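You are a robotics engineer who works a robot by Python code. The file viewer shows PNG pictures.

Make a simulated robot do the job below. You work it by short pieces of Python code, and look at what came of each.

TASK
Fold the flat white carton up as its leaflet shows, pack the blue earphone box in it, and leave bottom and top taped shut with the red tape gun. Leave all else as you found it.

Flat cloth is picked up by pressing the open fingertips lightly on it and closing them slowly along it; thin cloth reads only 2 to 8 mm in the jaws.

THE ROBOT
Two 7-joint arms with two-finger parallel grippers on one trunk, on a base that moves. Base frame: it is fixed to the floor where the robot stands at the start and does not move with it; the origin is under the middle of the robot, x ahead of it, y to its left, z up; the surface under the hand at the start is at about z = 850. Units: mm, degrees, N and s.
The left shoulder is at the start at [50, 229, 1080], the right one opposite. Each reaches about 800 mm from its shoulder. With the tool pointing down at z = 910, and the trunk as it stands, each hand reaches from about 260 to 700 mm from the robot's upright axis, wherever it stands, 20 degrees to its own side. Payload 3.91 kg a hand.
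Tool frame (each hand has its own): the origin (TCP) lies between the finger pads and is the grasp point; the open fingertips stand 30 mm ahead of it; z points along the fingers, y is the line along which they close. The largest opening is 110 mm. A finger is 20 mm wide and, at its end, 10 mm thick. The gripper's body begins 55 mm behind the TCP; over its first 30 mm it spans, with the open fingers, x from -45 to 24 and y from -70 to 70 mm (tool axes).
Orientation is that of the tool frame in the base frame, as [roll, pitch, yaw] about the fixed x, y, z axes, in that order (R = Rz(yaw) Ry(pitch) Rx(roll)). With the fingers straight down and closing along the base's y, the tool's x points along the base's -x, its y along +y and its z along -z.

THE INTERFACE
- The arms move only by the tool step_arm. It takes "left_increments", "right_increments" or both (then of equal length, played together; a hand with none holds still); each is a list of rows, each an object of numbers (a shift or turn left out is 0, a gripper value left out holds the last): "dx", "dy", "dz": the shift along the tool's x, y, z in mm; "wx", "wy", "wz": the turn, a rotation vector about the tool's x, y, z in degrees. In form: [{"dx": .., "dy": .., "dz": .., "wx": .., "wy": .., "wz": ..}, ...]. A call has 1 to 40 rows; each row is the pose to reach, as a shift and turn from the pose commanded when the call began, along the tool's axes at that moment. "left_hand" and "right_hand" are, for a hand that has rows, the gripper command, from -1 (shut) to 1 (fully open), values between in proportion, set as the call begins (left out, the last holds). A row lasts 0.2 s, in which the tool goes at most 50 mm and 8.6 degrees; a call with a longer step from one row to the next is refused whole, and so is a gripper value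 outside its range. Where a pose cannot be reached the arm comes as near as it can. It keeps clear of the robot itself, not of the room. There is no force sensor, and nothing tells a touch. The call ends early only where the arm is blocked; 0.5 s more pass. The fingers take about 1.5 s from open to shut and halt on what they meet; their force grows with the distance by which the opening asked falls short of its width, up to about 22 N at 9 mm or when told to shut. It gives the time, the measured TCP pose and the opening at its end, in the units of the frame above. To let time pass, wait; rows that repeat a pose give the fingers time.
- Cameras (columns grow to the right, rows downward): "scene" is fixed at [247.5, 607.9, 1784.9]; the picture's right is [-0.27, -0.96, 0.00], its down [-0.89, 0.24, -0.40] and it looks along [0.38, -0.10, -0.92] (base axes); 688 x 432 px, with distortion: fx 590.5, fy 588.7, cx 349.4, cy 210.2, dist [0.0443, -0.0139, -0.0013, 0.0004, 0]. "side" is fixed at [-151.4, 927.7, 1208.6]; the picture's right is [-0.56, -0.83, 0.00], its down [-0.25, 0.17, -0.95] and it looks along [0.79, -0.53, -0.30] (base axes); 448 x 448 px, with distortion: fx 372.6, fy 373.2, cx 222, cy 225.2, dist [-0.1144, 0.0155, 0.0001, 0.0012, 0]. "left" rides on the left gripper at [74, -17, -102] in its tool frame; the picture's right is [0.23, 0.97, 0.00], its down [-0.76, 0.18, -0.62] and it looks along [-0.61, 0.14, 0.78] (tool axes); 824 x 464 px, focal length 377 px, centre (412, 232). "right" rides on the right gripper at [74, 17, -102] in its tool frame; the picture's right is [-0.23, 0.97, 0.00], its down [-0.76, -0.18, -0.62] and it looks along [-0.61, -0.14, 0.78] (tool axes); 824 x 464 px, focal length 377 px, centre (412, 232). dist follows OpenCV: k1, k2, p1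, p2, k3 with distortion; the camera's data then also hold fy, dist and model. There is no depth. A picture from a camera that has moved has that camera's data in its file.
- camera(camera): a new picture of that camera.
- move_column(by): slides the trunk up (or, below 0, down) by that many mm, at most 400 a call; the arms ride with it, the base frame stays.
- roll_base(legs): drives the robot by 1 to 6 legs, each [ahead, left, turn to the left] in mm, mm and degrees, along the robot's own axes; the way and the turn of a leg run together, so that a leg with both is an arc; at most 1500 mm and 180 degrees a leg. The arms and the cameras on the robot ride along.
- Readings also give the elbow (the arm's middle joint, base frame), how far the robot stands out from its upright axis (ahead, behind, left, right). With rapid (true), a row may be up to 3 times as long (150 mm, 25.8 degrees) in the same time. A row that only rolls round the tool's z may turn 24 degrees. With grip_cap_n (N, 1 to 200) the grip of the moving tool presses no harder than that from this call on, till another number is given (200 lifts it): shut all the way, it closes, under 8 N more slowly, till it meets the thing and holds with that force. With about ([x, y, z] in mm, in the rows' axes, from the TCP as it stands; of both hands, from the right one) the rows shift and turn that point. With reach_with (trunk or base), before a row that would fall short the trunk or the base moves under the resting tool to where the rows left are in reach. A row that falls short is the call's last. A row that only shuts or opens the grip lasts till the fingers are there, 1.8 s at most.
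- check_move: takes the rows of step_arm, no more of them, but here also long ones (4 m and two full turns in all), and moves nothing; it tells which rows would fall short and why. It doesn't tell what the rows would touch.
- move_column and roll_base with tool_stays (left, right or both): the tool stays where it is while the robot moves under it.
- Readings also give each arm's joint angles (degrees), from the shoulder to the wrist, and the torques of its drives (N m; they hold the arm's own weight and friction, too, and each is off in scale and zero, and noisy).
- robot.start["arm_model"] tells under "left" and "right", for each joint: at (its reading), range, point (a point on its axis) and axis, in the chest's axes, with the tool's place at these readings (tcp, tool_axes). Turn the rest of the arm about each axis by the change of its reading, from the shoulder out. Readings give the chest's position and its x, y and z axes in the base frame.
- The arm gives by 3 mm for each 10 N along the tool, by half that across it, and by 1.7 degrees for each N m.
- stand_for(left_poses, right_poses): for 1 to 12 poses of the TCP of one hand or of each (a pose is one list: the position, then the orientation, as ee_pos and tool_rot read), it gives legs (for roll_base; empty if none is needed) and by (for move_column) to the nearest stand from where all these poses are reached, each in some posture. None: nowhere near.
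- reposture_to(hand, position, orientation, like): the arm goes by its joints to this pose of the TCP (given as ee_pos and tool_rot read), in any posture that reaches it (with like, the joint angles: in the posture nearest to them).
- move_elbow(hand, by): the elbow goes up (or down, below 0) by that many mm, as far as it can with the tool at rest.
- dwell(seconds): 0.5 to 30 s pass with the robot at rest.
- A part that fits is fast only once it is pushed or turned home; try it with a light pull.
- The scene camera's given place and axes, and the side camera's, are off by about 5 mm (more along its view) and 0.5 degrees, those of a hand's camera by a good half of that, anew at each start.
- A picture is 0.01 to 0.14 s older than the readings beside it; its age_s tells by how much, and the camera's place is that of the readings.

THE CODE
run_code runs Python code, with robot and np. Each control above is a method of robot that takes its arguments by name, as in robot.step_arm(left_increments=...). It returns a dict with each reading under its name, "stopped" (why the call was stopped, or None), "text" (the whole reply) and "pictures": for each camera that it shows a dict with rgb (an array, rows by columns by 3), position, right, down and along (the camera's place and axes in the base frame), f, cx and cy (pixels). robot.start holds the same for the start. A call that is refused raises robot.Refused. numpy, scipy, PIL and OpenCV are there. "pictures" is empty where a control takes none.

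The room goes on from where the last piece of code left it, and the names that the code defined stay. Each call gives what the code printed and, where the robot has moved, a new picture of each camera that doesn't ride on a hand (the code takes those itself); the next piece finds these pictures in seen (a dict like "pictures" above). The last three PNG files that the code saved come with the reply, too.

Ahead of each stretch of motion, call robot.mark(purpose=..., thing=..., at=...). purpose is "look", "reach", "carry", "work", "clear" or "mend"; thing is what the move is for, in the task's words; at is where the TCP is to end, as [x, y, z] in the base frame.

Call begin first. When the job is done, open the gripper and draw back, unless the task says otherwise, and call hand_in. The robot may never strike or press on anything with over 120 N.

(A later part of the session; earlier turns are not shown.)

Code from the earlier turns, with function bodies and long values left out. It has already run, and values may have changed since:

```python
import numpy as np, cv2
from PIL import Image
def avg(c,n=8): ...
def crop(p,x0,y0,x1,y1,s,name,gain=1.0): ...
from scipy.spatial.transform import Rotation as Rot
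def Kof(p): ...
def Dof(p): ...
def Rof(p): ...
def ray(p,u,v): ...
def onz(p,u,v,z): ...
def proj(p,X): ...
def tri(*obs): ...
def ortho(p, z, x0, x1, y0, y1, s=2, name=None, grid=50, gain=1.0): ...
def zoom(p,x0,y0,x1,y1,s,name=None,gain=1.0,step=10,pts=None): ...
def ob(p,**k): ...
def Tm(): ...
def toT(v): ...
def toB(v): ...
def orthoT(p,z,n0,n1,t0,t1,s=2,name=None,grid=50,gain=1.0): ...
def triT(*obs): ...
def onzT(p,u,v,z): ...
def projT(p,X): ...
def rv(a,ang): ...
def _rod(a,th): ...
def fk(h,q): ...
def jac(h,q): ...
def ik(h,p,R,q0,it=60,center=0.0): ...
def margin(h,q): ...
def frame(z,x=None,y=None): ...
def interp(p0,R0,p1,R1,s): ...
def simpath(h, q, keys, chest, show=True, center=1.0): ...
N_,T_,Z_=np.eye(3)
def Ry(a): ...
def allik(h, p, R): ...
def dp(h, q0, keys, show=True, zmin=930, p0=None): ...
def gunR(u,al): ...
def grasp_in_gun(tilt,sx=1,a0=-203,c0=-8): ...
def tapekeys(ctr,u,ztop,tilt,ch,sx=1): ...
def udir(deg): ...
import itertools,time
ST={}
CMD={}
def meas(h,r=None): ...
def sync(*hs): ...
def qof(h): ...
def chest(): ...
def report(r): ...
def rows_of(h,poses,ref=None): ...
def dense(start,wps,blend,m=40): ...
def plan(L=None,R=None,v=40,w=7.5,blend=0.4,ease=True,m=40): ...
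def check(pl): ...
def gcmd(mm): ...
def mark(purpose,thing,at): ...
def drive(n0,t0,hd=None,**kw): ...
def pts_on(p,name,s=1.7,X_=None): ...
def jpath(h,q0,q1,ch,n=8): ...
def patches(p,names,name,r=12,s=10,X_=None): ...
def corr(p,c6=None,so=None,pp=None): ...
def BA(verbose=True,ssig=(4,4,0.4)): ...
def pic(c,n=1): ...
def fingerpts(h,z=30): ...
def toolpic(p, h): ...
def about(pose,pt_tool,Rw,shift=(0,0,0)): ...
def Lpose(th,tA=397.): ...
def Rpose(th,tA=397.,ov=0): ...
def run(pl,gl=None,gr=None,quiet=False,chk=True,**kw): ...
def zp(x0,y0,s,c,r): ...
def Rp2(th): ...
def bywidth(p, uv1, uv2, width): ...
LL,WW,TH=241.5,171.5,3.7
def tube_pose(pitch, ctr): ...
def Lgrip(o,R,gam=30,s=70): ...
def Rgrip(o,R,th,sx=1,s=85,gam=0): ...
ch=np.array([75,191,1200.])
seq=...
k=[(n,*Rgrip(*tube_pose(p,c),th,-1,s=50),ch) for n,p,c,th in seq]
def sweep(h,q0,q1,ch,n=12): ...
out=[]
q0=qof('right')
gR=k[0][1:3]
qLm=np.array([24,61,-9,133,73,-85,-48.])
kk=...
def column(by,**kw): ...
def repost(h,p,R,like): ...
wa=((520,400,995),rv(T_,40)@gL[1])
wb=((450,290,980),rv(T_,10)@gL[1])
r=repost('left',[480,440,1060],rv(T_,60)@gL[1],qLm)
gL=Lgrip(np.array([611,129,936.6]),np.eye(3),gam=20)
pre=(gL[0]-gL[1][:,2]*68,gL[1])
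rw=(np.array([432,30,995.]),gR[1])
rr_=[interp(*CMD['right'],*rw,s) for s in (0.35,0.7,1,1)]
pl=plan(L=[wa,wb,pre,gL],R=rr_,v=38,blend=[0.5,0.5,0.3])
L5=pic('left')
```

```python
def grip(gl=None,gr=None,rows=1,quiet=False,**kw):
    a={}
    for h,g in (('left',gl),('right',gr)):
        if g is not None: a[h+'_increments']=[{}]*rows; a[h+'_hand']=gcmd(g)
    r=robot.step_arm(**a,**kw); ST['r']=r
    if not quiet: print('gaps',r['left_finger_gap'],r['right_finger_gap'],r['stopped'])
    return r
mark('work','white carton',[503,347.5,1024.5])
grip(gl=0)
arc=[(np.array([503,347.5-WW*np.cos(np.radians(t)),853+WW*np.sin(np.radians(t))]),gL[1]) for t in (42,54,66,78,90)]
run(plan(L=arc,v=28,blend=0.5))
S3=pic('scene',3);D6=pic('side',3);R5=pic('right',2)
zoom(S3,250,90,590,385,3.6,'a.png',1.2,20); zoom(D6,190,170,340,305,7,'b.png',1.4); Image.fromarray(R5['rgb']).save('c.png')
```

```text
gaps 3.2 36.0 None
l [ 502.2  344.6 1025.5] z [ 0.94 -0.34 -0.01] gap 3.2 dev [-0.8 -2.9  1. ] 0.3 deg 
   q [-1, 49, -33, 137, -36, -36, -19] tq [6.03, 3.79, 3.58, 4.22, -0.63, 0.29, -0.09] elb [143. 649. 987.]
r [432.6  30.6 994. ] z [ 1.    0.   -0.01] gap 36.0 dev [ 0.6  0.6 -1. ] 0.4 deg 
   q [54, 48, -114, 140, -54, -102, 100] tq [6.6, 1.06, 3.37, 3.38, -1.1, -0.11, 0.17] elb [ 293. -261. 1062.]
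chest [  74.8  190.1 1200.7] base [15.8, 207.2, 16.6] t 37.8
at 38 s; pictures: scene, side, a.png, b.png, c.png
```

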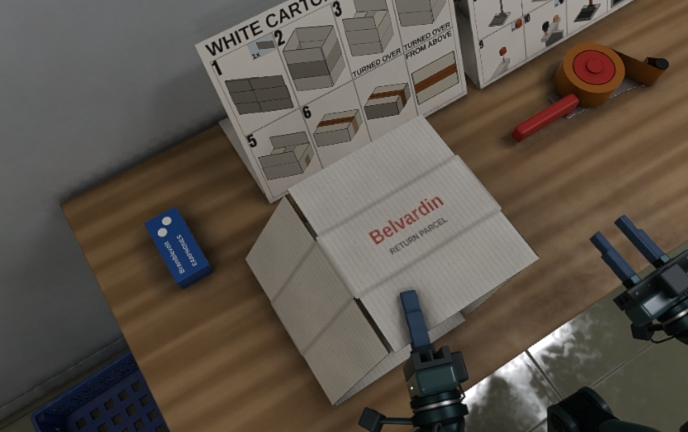

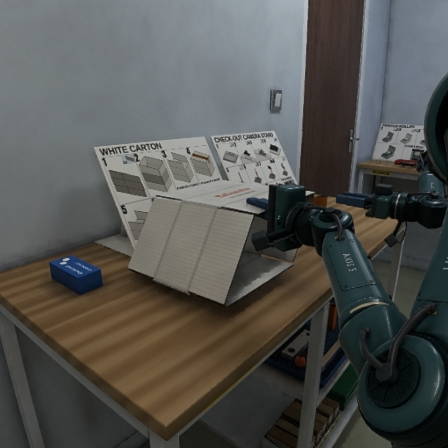

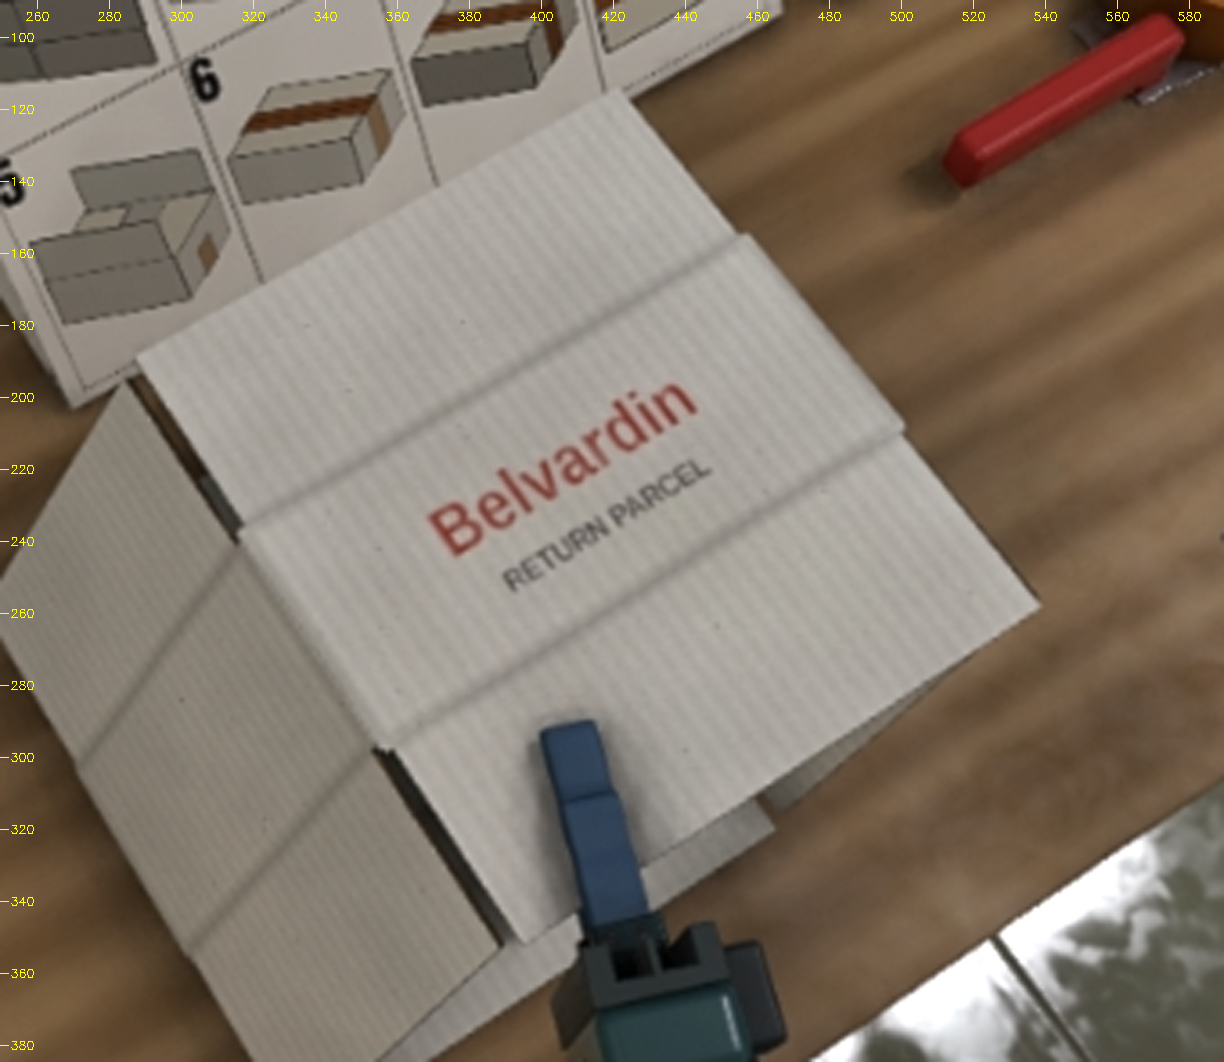

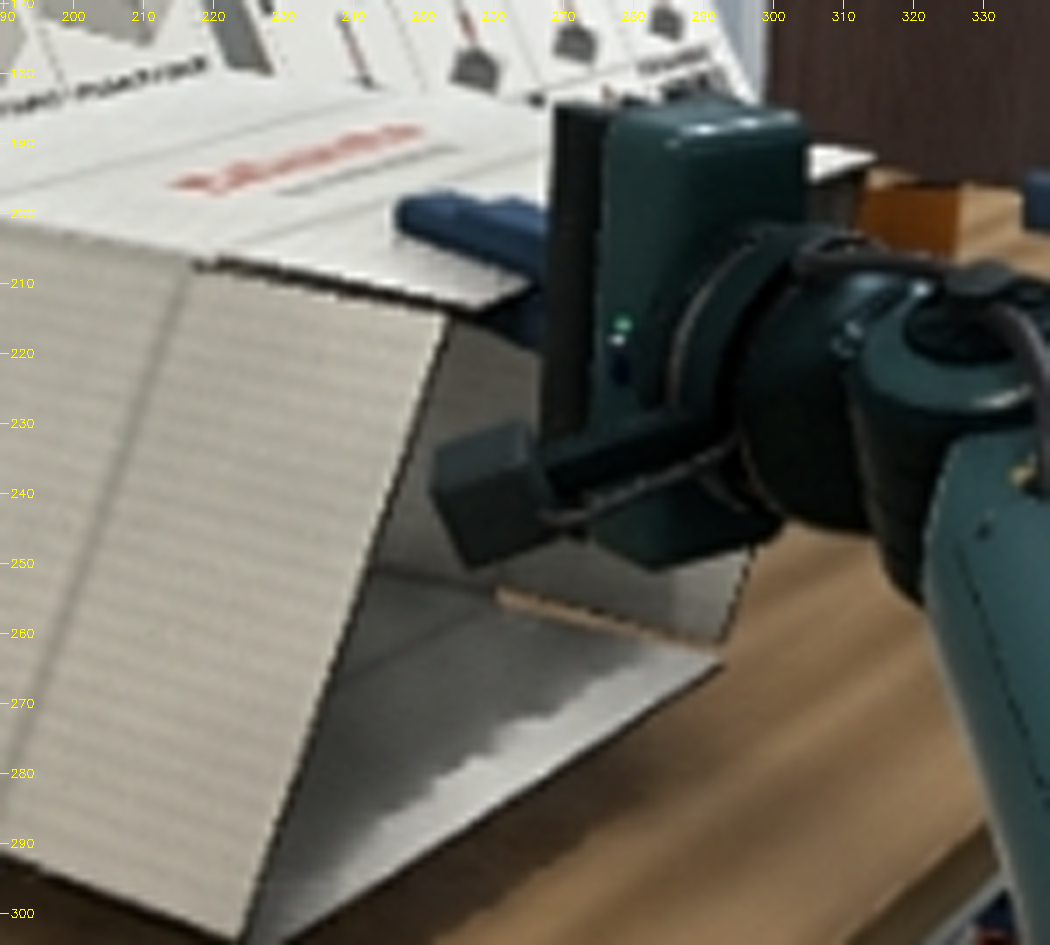

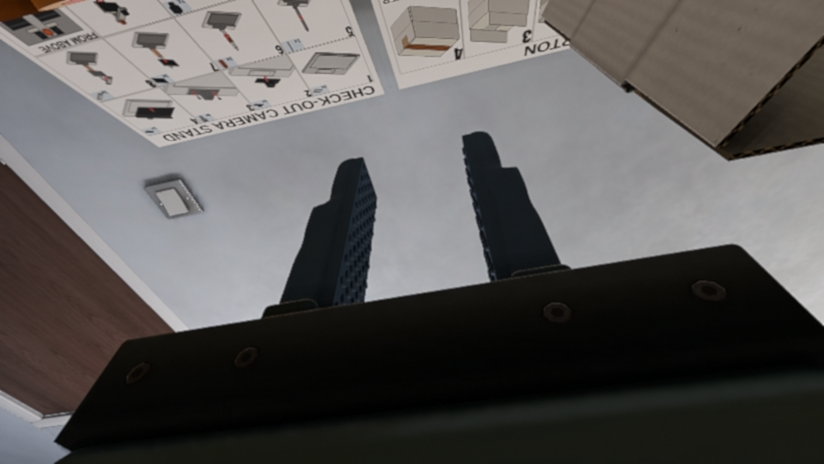

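```python
zoom(S3,230,230,380,420,6,'a.png',1.2,10); zoom(D6,115,170,260,320,7,'b.png',1.4); zoom(R5,520,0,824,180,4.5,'c.png',1.8,20)
print('top NL',triT((S3,*zp(250,90,3.6,524,943)),(D6,*zp(190,170,7,478,307))))
print('top NR',triT((S3,*zp(250,90,3.6,1040,605)),(D6,*zp(190,170,7,876,156))))
print('bot NR',triT((S3,*zp(250,90,3.6,776,829)),(D6,*zp(190,170,7,722,663))))
print('BC low corner',triT((S3,*zp(250,90,3.6,783,810)),(D6,*zp(190,170,7,722,640))))
print('AD top corner',triT((S3,*zp(250,90,3.6,500,945)),(D6,*zp(190,170,7,445,316))))
```

```text
top NL (array([ 475. ,  389.8, 1023.3]), [0.5, 0.5])
top NR (array([ 474.1,  156.1, 1023.2]), [0.7, 0.7])
bot NR (array([469.5, 248.5, 877.7]), [0.1, 0.1])
BC low corner (array([473.7, 242.1, 882.2]), [0.5, 0.5])
AD top corner (array([ 479.5,  397.3, 1021.7]), [0.1, 0.1])
at 38 s; pictures: a.png, b.png, c.png
```

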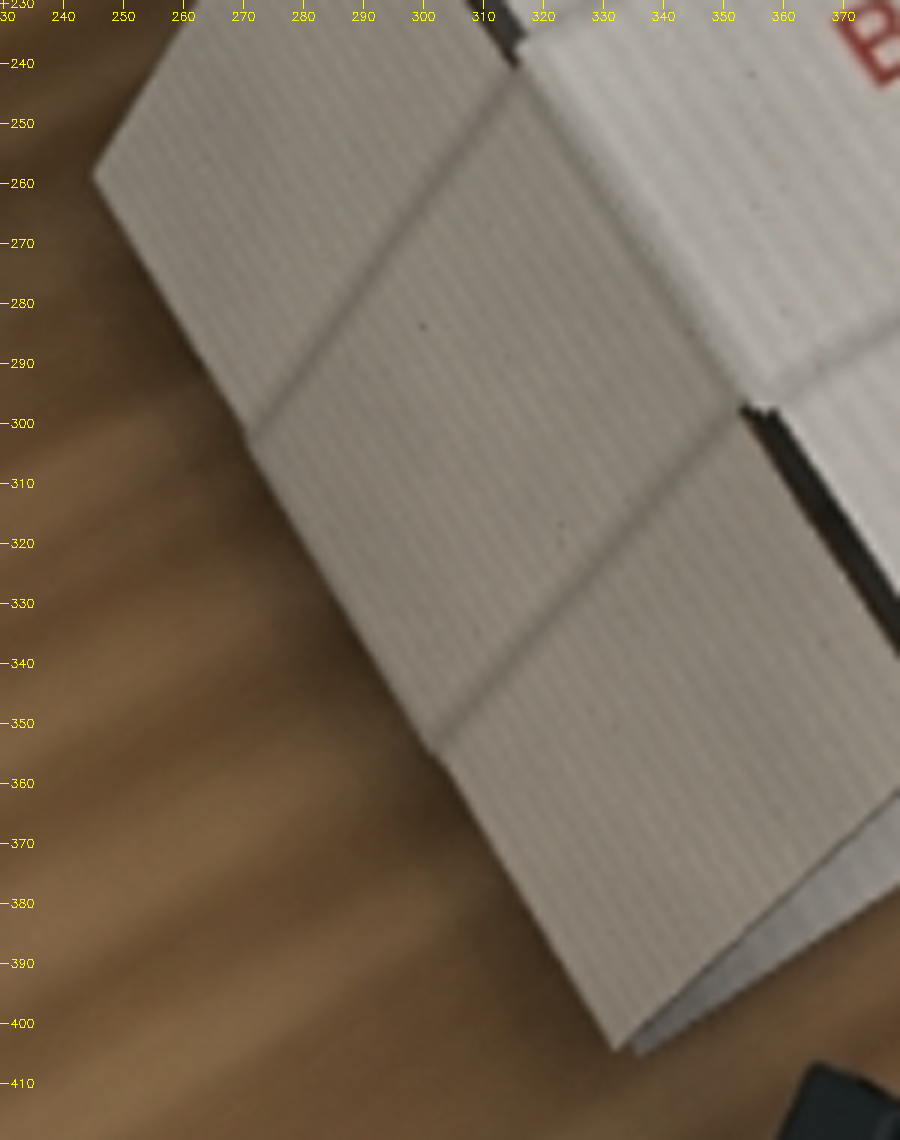

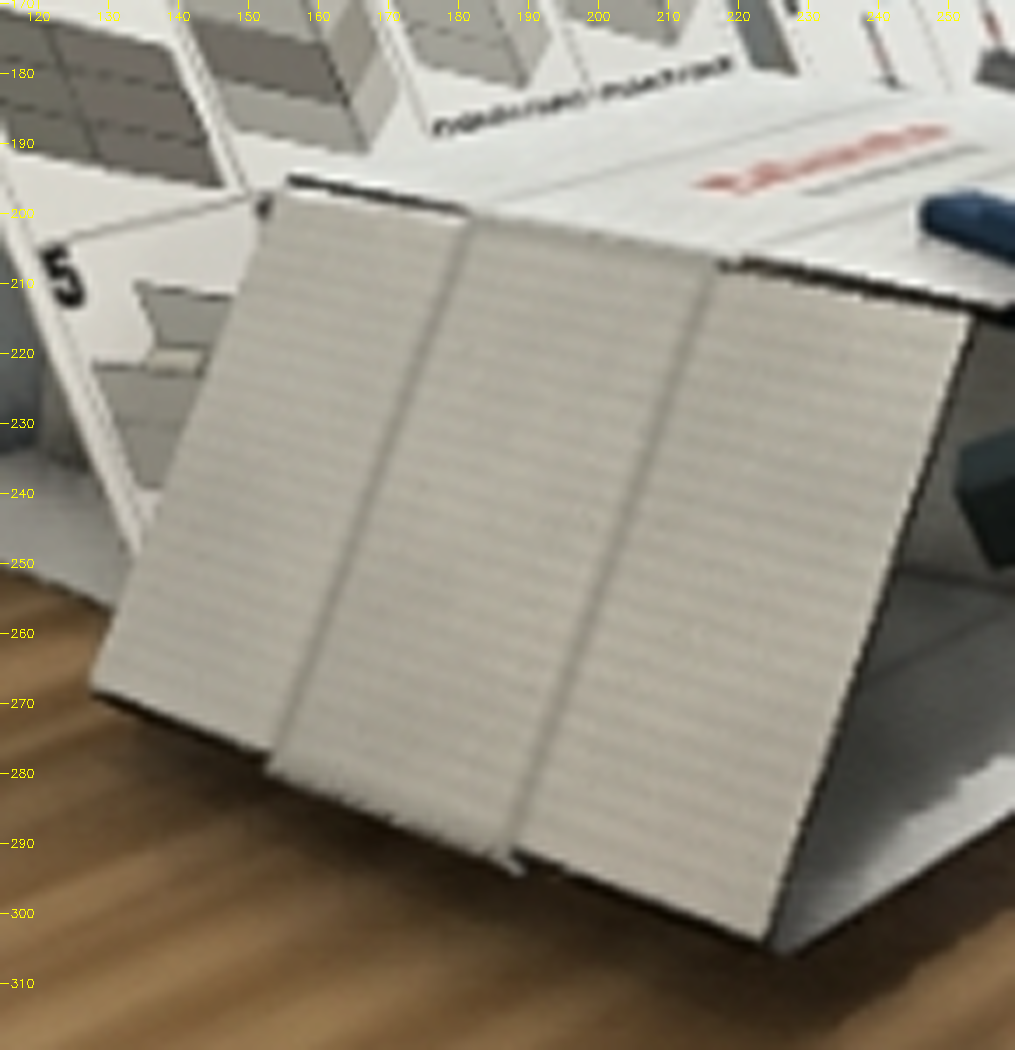

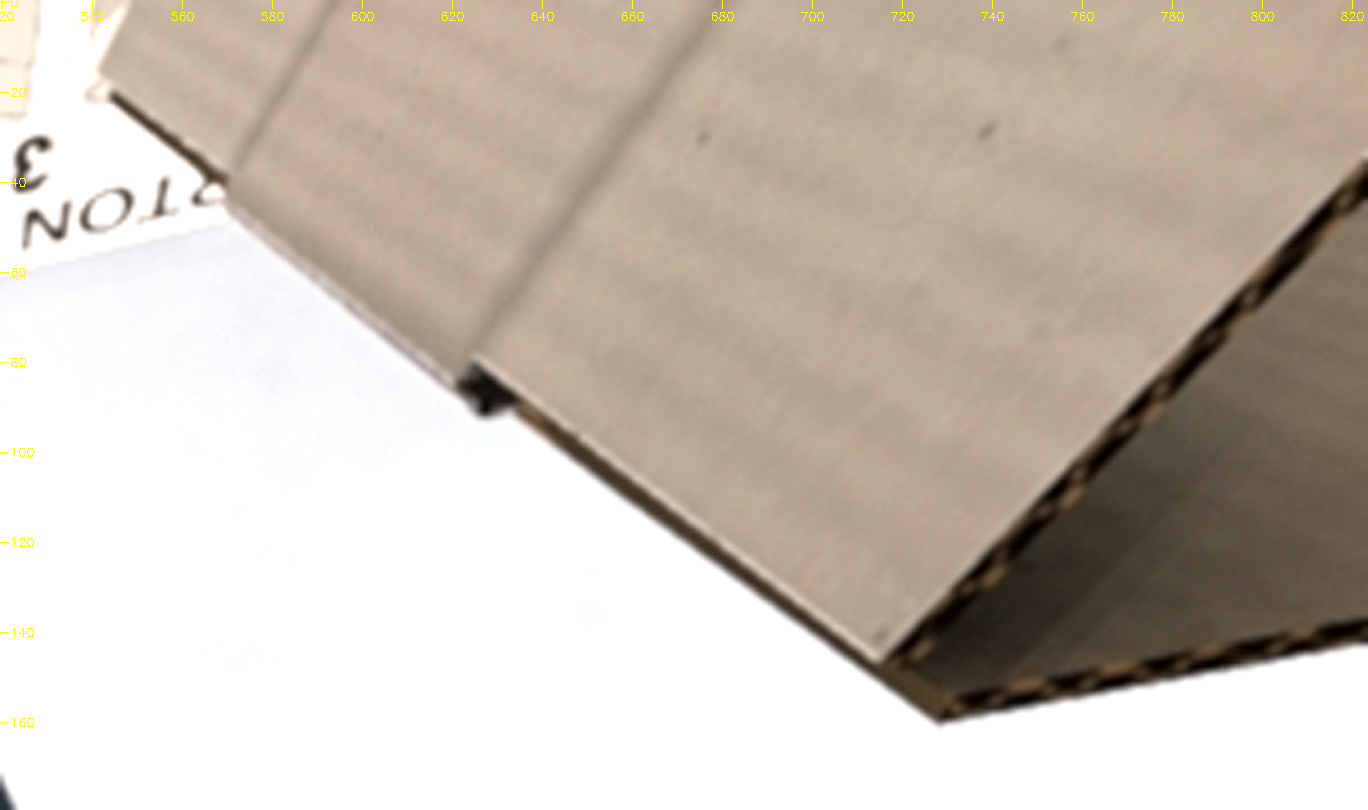

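```python
print('top FL',triT((S3,*zp(250,90,3.6,136,357)),(D6,*zp(115,170,7,290,176))))
print('AD far low',triT((S3,*zp(230,230,6,93,174)),(D6,*zp(115,170,7,90,686))))
print('AD near low',triT((S3,*zp(230,230,6,616,1051)),(D6,*zp(115,170,7,768,941))))
print('top NR',triT((S3,*zp(250,90,3.6,1040,605)),(D6,*zp(190,170,7,876,156)),(R5,*zp(520,0,4.5,940,720))))
o,d=ray(corr(R5),*zp(520,0,4.5,880,660)); o=toT(o);d=toT(d); print('BC top corner (n=478.5)',o+d*(478.5-o[0])/d[0])
o,d=ray(corr(R5),*zp(520,0,4.5,1366,160)); o=toT(o);d=toT(d); print('BC edge (n=477)',o+d*(477-o[0])/d[0])
```

```text
top FL (array([ 747. ,  388.4, 1016.7]), [0.6, 0.6])
AD far low (array([739.6, 485.8, 874.7]), [0.1, 0.1])
AD near low (array([473.6, 486.9, 883.8]), [0.7, 0.7])
top NR (array([ 474.3,  155.2, 1023.7]), [1.4, 0.8, 1.7])
BC top corner (n=478.5) [ 478.5         150.14418708 1019.96005249]
BC edge (n=477) [477.         174.31706428 982.86316637]
at 38 s; pictures: none, as the robot has not moved
```

```python
a=np.radians(57); e=np.array([0,np.cos(a),-np.sin(a)])
gR=(np.array([505,181.6,974.9]),rv(T_,2)@frame(N_,x=e))
pl=plan(R=[(gR[0]-[72,0,0],gR[1]),gR],v=35,blend=0.25)
mark('reach','white carton',gR[0]); run(pl,gr=32)
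R5=pic('right'); Image.fromarray(R5['rgb']).save('a.png')
```

```text
l [ 502.6  344.7 1025.1] z [ 0.94 -0.34  0.  ] gap 3.2 dev [-0.4 -2.8  0.6] 0.1 deg 
   q [-2, 48, -33, 136, -36, -36, -18] tq [5.76, 4.07, 3.83, 4.31, -0.63, 0.34, -0.02] elb [143. 644. 983.]
r [506.8 182.7 973.9] z [ 1.   -0.   -0.04] gap 32.2 dev [ 1.8  1.1 -1. ] 0.3 deg 
   q [36, 18, -85, 114, -50, -90, 116] tq [8.37, -2.3, 4.34, 3.13, -1.05, 0.4, 0.31] elb [ 304. -113.  957.]
chest [  74.9  190.1 1201. ] base [15.8, 207.2, 16.6] t 39.8
at 40 s; pictures: scene, side, a.png
```

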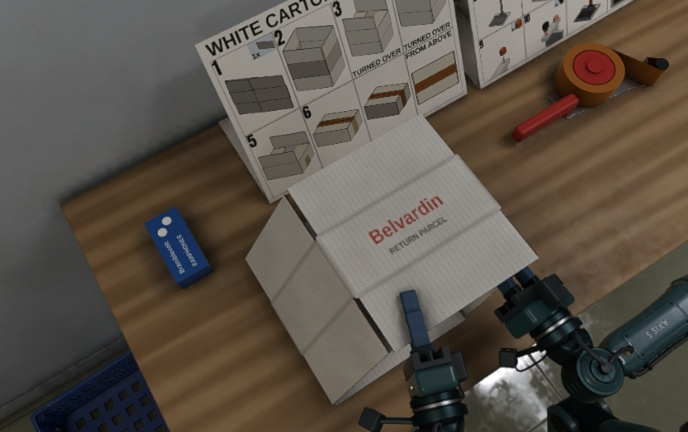

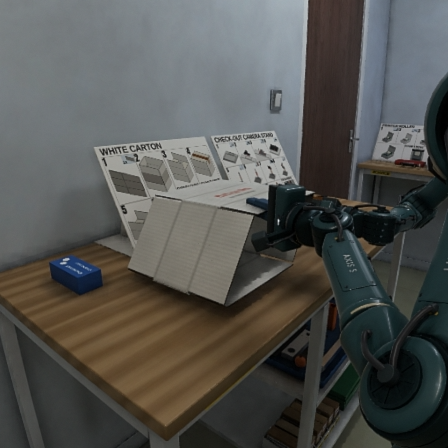

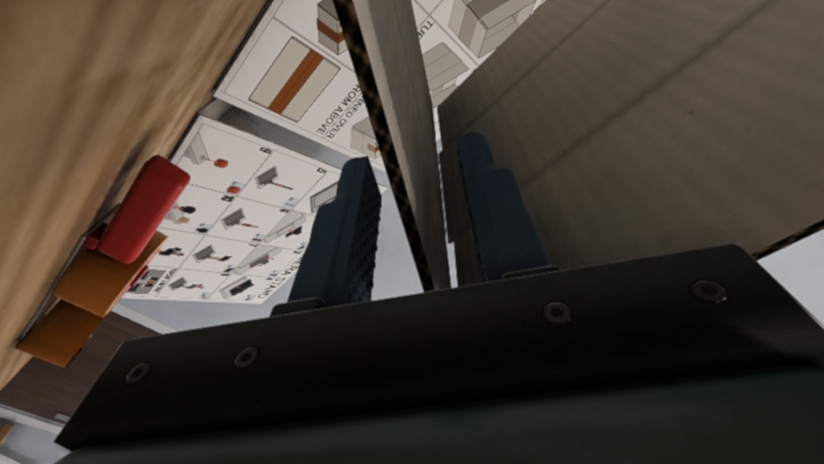

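```python
o0=np.array([611,272.7,1015.8]); Rt0=rv(T_,2)
def rel(o,R,pose): return R.T@(pose[0]-o),R.T@pose[1]
def app(o,R,pose): return o+R@pose[0],R@pose[1]
relL=rel(o0,Rt0,meas('left')); relR=rel(o0,Rt0,meas('right'))
Ch=np.array([0,-LL/2,0])
def relR_at(th):
    Rr=rv(N_,-(th-57)); return Ch+Rr@(relR[0]-Ch),Rr@relR[1]
print(relR_at(90)[0],relR_at(90)[1].round(2), relR_at(145)[0])
keys=[(12,75,(622,272,1052)),(30,105,(635,272,1075)),(55,135,(650,272,1062)),(75,145,(660,272,1030)),(90,120,(666,274,1004)),(90,90,(666,275,994))]
Lw=[app(np.array(o,float),rv(T_,p),relL) for p,th,o in keys]; Rw=[app(np.array(o,float),rv(T_,p),relR_at(th)) for p,th,o in keys]
ch=chest()
dp('left',qof('left'),[(str(i),*w,ch) for i,w in enumerate(Lw)]); dp('right',qof('right'),[(str(i),*w,ch) for i,w in enumerate(Rw)])
from scipy.interpolate import PchipInterpolator
K=np.array([[2,57,*o0]]+[[p,th,*o] for p,th,o in keys],float); f=PchipInterpolator(np.arange(len(K)),K)
ss=np.linspace(0,len(K)-1,37)[1:]
Lw=[app(k[2:],rv(T_,k[0]),relL) for k in f(ss)]; Rw=[app(k[2:],rv(T_,k[0]),relR_at(k[1])) for k in f(ss)]
print('lowest',min(k[4]-136*np.sin(np.radians(k[0]))-176*np.sin(np.radians(k[1]))*np.cos(np.radians(k[0])) for k in f(ss)))
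pl=plan(L=Lw,R=Rw,v=30,w=6.5,blend=0,m=4); check(pl);
```

```text
[-102.63335543 -119.70772805  -54.9408068 ] [[ 0.    0.01  1.  ]
 [-0.    1.   -0.01]
 [-1.   -0.    0.  ]] [-102.63335543 -165.15705157  -32.36653138]
l 0        q [ 18  52 -35 142  -2 -52 -31] marg 2 jump 35 elb [ 201  658 1017] wr [ 341  409 1111]
l 1        q [ 47  51 -37 137  38 -73 -36] marg 3 jump 21 elb [ 285  651 1071] wr [ 386  409 1218]
l 2        q [ 70  43 -45 112  67 -87 -40] marg 14 jump 11 elb [ 350  622 1133] wr [ 485  409 1297]
l 3        q [ 78  34 -52  86  79 -94 -47] marg 21 jump 14 elb [ 387  581 1160] wr [ 585  409 1307]
l 4        q [  83   24  -56   60   85 -101  -56] marg 14 jump 26 elb [ 414  532 1179] wr [ 665  411 1291]
l 5        q [  82   25  -56   61   84 -100  -56] marg 15 jump 1 elb [ 412  534 1173] wr [ 665  412 1281]
  cost 1455
r 0        q [  48   20  -84  125  -28 -100   93] marg 15 jump 12 elb [ 347 -126 1002] wr [ 325  167 1061]
r 1        q [  77   26  -84  131   20 -106   75] marg 9 jump 14 elb [ 406 -155 1137] wr [ 355  139 1175]
r 2        q [ 93  30 -78 114  62 -96  34] marg 14 jump 12 elb [ 402 -177 1219] wr [ 449  114 1279]
r 3        q [ 95  25 -79  89  81 -97   8] marg 18 jump 13 elb [ 413 -150 1233] wr [ 552  107 1304]
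r 4        q [100  15 -88  68  97 -98  23] marg 17 jump 7 elb [ 425 -100 1253] wr [ 617  127 1297]
r 5        q [100  11 -91  67  99 -95  56] marg 20 jump 11 elb [ 428  -80 1256] wr [ 611  156 1287]
  cost 1103
lowest 854.9854333188507
check (29 rows): every row is in reach
at 40 s; pictures: scene, side
```

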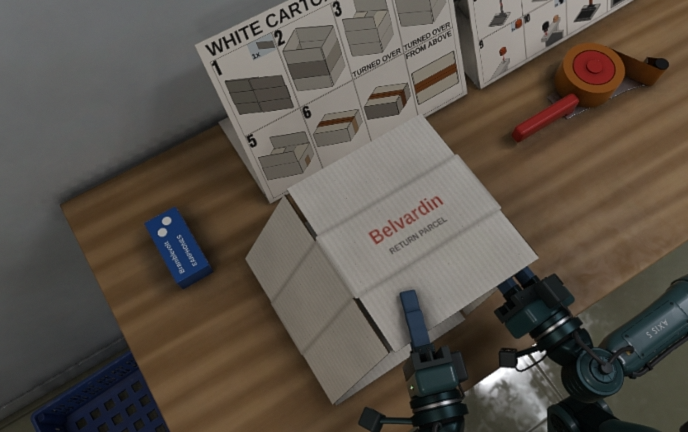

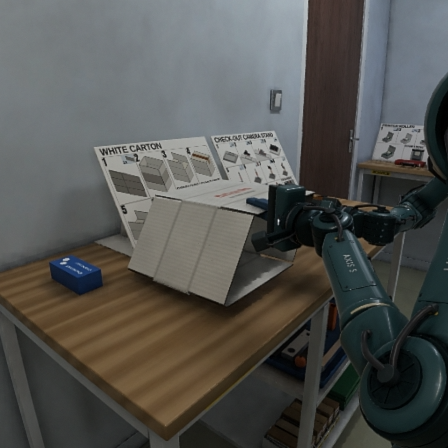

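```python
keys=[(12,73,(622,272,1062)),(30,100,(635,272,1085)),(55,125,(650,272,1075)),(76,140,(660,273,1035)),(90,145,(666,275,1000))]
K=np.array([[2,57,*o0]]+[[p,th,*o] for p,th,o in keys],float); f=PchipInterpolator(np.arange(len(K)),K)
ss=np.linspace(0,len(K)-1,31)[1:]
Lw=[app(k[2:],rv(T_,k[0]),relL) for k in f(ss)]; Rw=[app(k[2:],rv(T_,k[0]),relR_at(k[1])) for k in f(ss)]
print('lowest',min(k[4]-136*np.sin(np.radians(k[0]))-176*np.sin(np.radians(k[1]))*np.cos(np.radians(k[0])) for k in f(ss)))
pl=plan(L=Lw,R=Rw,v=28,w=6,blend=0,m=4)
mark('work','white carton',Rw[-1][0]); grip(gr=0)
run(pl)
S4=pic('scene',3); zoom(S4,220,60,600,385,3.4,'a.png',1.2,20)
```

```text
lowest 863.9999999999999
gaps 3.2 3.3 None
l [ 672.4  346.1 1107.5] z [ 0.03 -0.35 -0.94] gap 3.2 dev [ 0.9 -0.9 -1.2] 0.3 deg 
   q [79, 22, -46, 61, 76, -106, -56] tq [18.29, 1.5, 4.15, 1.98, -0.49, 0.27, -0.14] elb [ 420.  521. 1154.]
r [ 635.1  112.2 1103.4] z [ 0.01  0.01 -1.  ] gap 6.0 dev [1.4 2.4 0.8] 1.1 deg 
   q [92, 14, -74, 64, 85, -105, -5] tq [14.84, -0.32, 5.21, 0.24, 0.04, -0.95, -0.37] elb [ 427.  -92. 1213.]
chest [  75.1  191.8 1197.1] base [15.7, 207.2, 16.6] t 45.6
at 46 s; pictures: scene, side, a.png
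```

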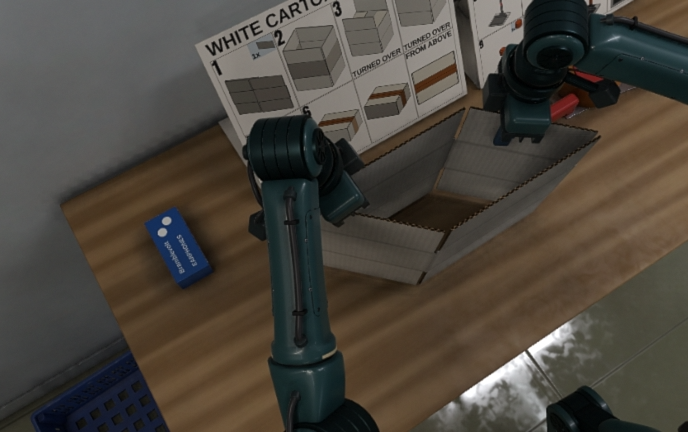

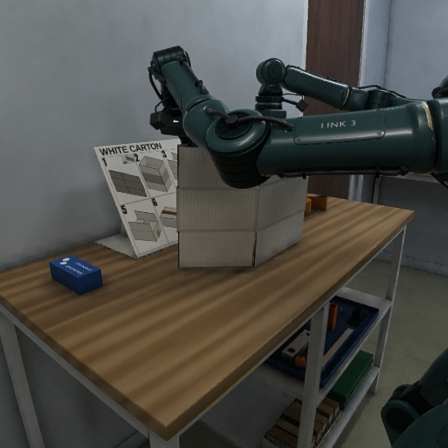

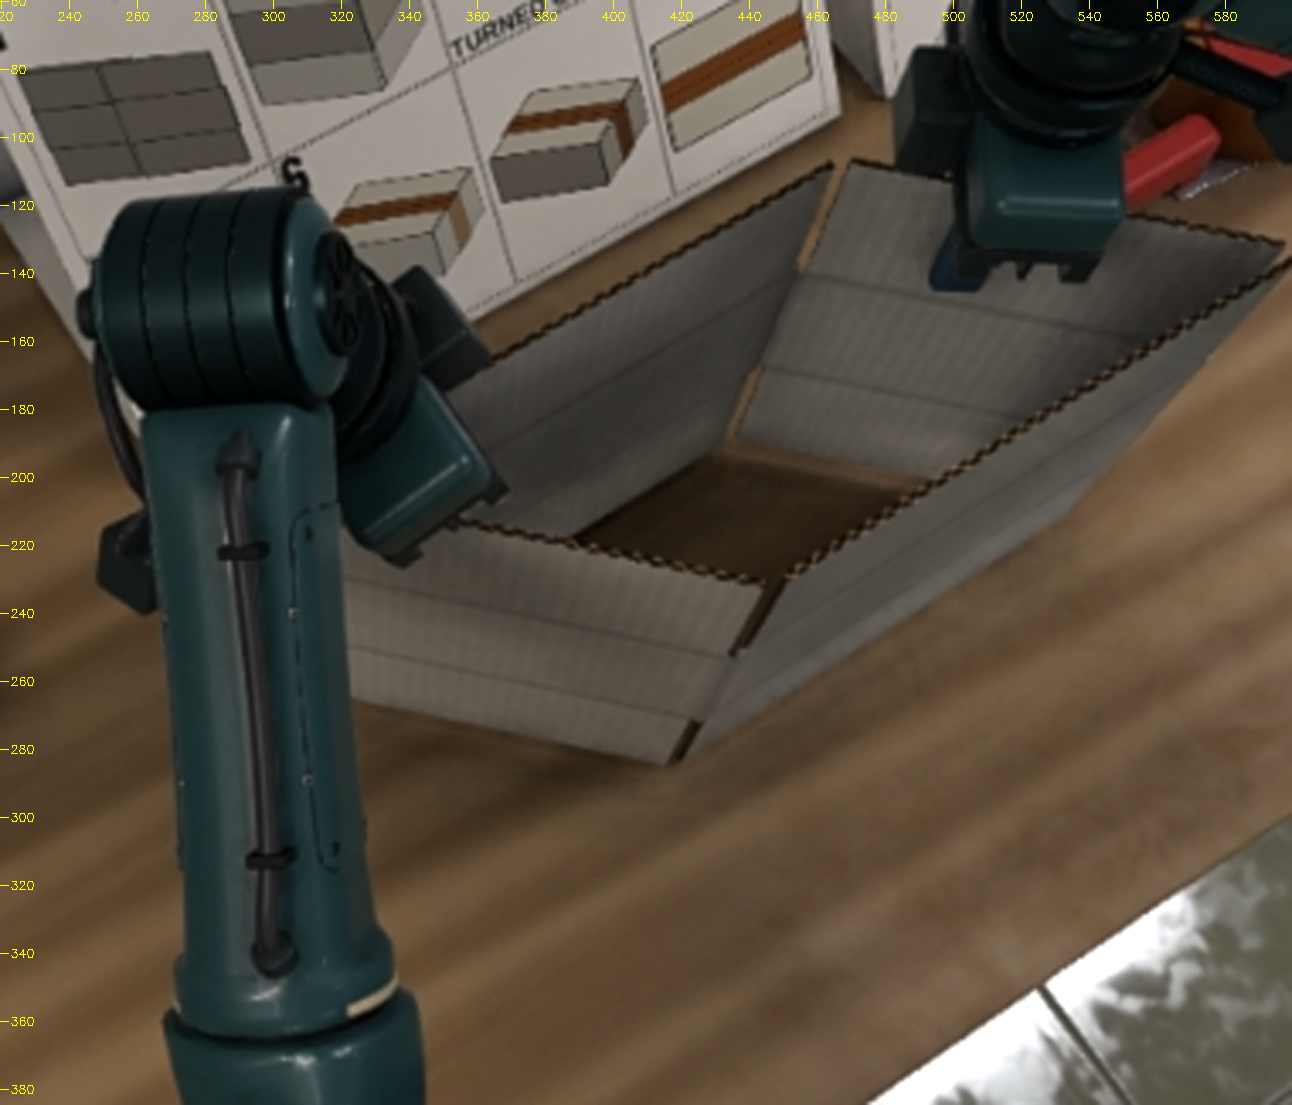

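```python
zt=1136
c=onzT(S4,*zp(220,60,3.4,850,161),zt-4); b=onzT(S4,*zp(220,60,3.4,1284,244),zt-4); c2=onzT(S4,*zp(220,60,3.4,833,163),zt); d2=onzT(S4,*zp(220,60,3.4,490,360),zt); a2=onzT(S4,*zp(220,60,3.4,783,579),zt); b2=onzT(S4,*zp(220,60,3.4,1290,261),zt)
ang=lambda u,v:np.degrees(np.arccos(u@v/np.linalg.norm(u)/np.linalg.norm(v)))
print(c,b,c2,d2,a2,b2,np.linalg.norm(c-b),ang(b-c,d2-c2))
L5=pic('left');R5=pic('right'); Image.fromarray(np.vstack([L5['rgb'],R5['rgb']])).save('a.png')
```

```text
[ 670.9  150.9 1132. ] [ 555.6   37.7 1132. ] [ 672.  159. 1136.] [ 672.   313.1 1136. ] [ 547.1  274.4 1136. ] [ 548.1   43.5 1136. ] 161.58072286012336 134.47344529719805
at 46 s; pictures: a.png
```

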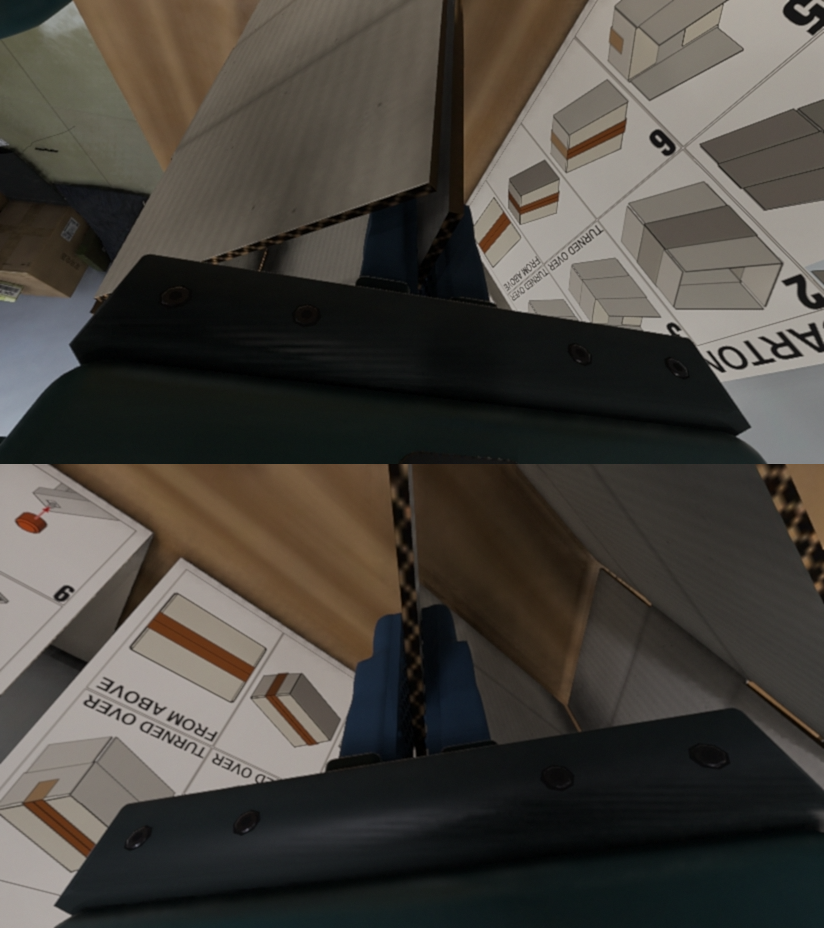

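```python
oS=np.array([666,275,1000.]); RS=rv(T_,90)
pl=plan(R=[app(oS,RS,relR_at(t)) for t in (152,159)],v=20,w=5,blend=0.5)
mark('work','white carton',app(oS,RS,relR_at(159))[0]); run(pl)
S4=pic('scene',3); zoom(S4,300,60,660,300,3.8,'a.png',1.2,20)
L5=pic('left');R5=pic('right'); Image.fromarray(np.vstack([L5['rgb'],R5['rgb']])).save('b.png')
```

```text
l [ 673.9  343.9 1108.1] z [ 0.04 -0.35 -0.94] gap 3.6 dev [ 2.4 -3.  -0.6] 1.1 deg 
   q [79, 22, -46, 61, 76, -105, -55] tq [18.21, 3.9, 4.37, 1.9, -0.47, -0.21, -0.69] elb [ 418.  520. 1156.]
r [ 645.6  106.2 1103.2] z [ 0.01  0.01 -1.  ] gap 9.9 dev [0.2 2.8 0.6] 1.4 deg 
   q [93, 13, -74, 60, 84, -104, -22] tq [15.14, 2.22, 4.55, -0.18, -0.75, -1.26, -0.52] elb [ 429.  -91. 1215.]
chest [  75.3  191.8 1197.1] base [15.8, 207.2, 16.6] t 46.8
at 47 s; pictures: scene, side, a.png, b.png
```

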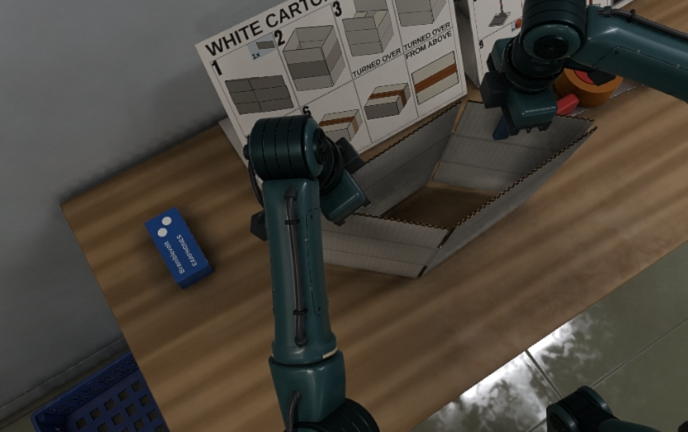

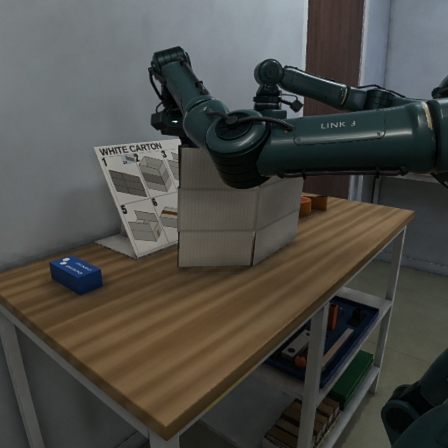

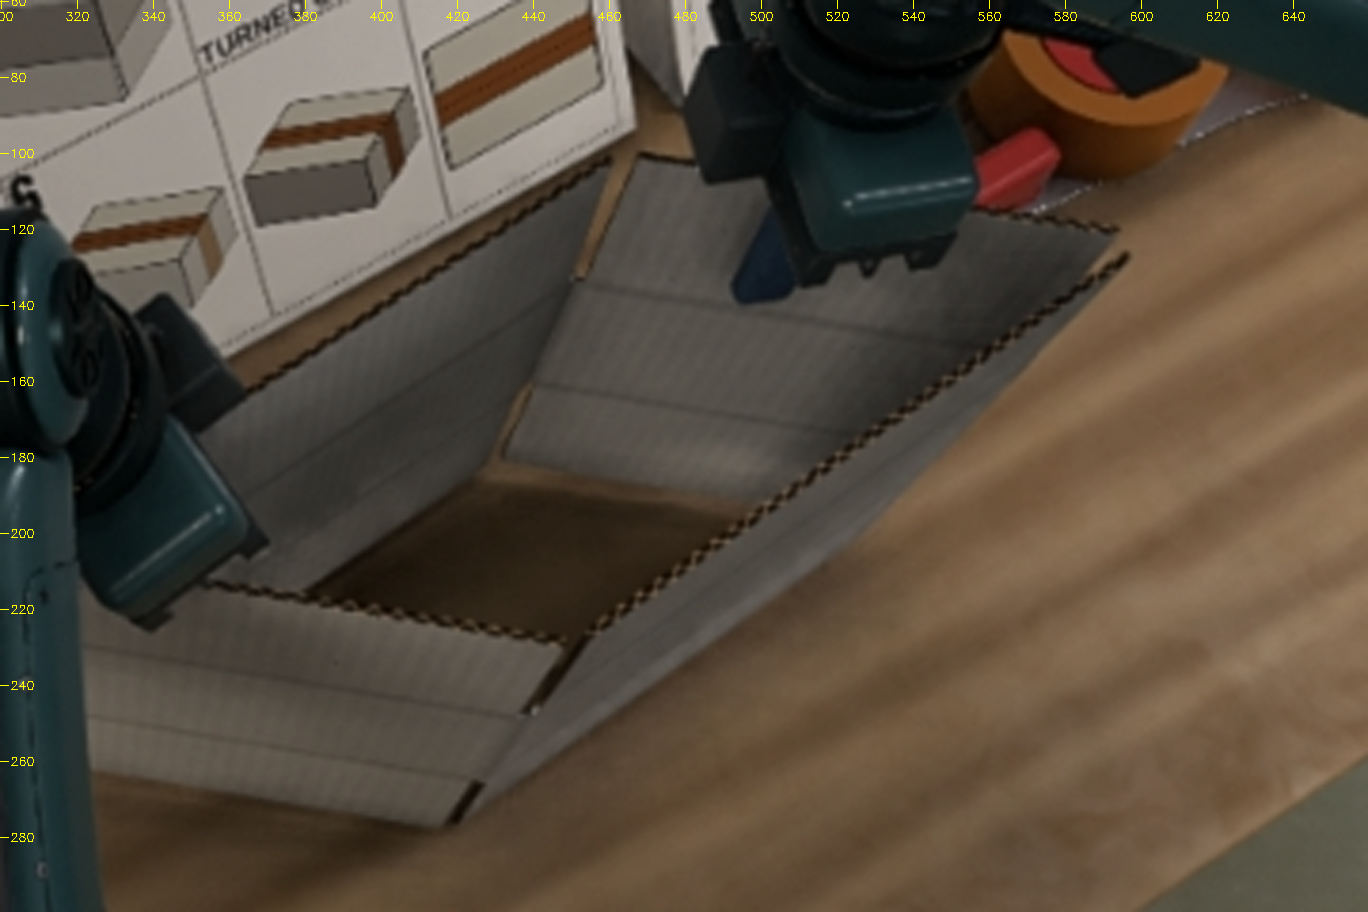

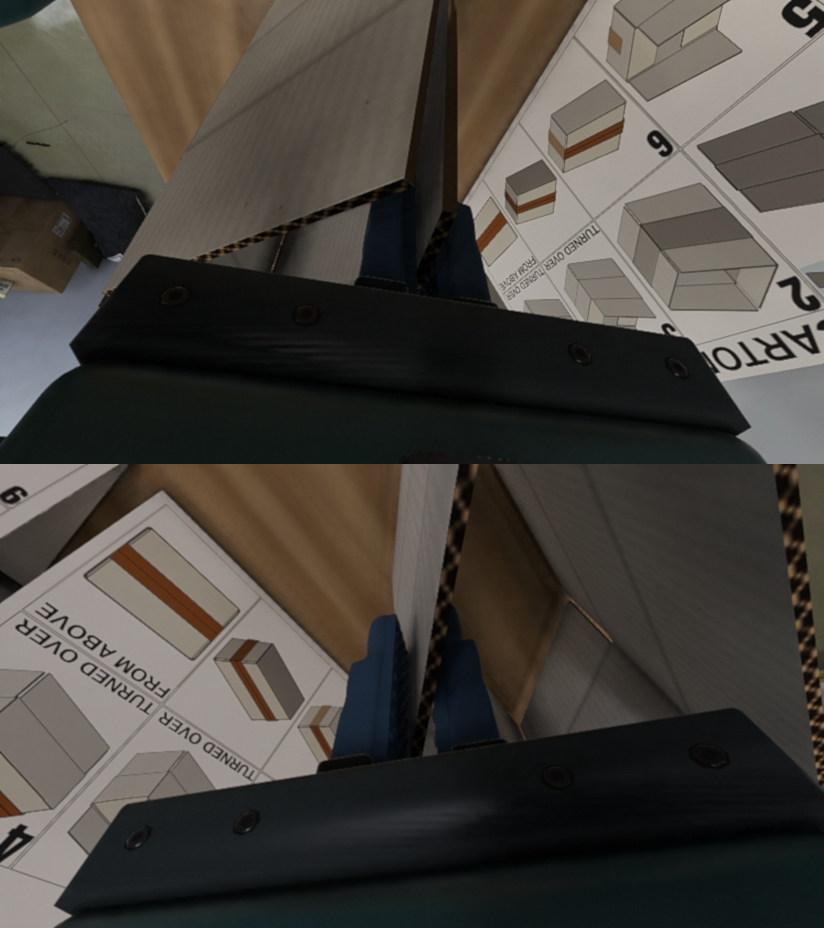

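```python
c=onzT(S4,*zp(300,60,3.8,640,155),zt-4); b=onzT(S4,*zp(300,60,3.8,1118,230),zt-4); c2=onzT(S4,*zp(300,60,3.8,610,160),zt); d2=onzT(S4,*zp(300,60,3.8,245,392),zt); a2=onzT(S4,*zp(300,60,3.8,585,635),zt); b2=onzT(S4,*zp(300,60,3.8,1128,257),zt)
print(c,b,c2,d2,a2,b2,np.linalg.norm(c-b),ang(b-c,d2-c2),ang(b-c,a2-b2))
pl=plan(R=[app(oS,RS,relR_at(t)) for t in (145,130,115,100,90)],v=25,w=7,blend=0.5)
mark('work','white carton',app(oS,RS,relR_at(90))[0]); run(pl)
S4=pic('scene',3); zoom(S4,240,60,600,360,3.6,'a.png',1.2,20)
L5=pic('left');R5=pic('right'); Image.fromarray(np.vstack([L5['rgb'],R5['rgb']])).save('b.png')
```

```text
[ 679.9  146.6 1132. ] [ 570.3   30.3 1132. ] [ 682.1  158.6 1136. ] [ 674.9  310.7 1136. ] [ 548.   268.4 1136. ] [ 559.7   37.4 1136. ] 159.80566322881052 133.98864249396408 133.79932930416226
l [ 673.9  348.4 1108.5] z [ 0.03 -0.35 -0.94] gap 3.0 dev [ 2.4  1.5 -0.2] 0.5 deg 
   q [78, 22, -46, 61, 76, -105, -57] tq [17.07, -0.67, 4.21, 2.51, 0.25, 0.48, 0.21] elb [ 419.  524. 1157.]
r [ 610.4  156.4 1102.3] z [ 0.   -0.01 -1.  ] gap 3.1 dev [-0.7  1.1 -0.3] 0.3 deg 
   q [92, 10, -76, 66, 86, -104, 56] tq [15.31, -1.47, 6.47, 0.75, 0.34, 0.61, 0.07] elb [ 434.  -74. 1220.]
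chest [  74.8  193.  1204.2] base [15.8, 207.3, 16.6] t 49.6
at 50 s; pictures: scene, side, a.png, b.png
```

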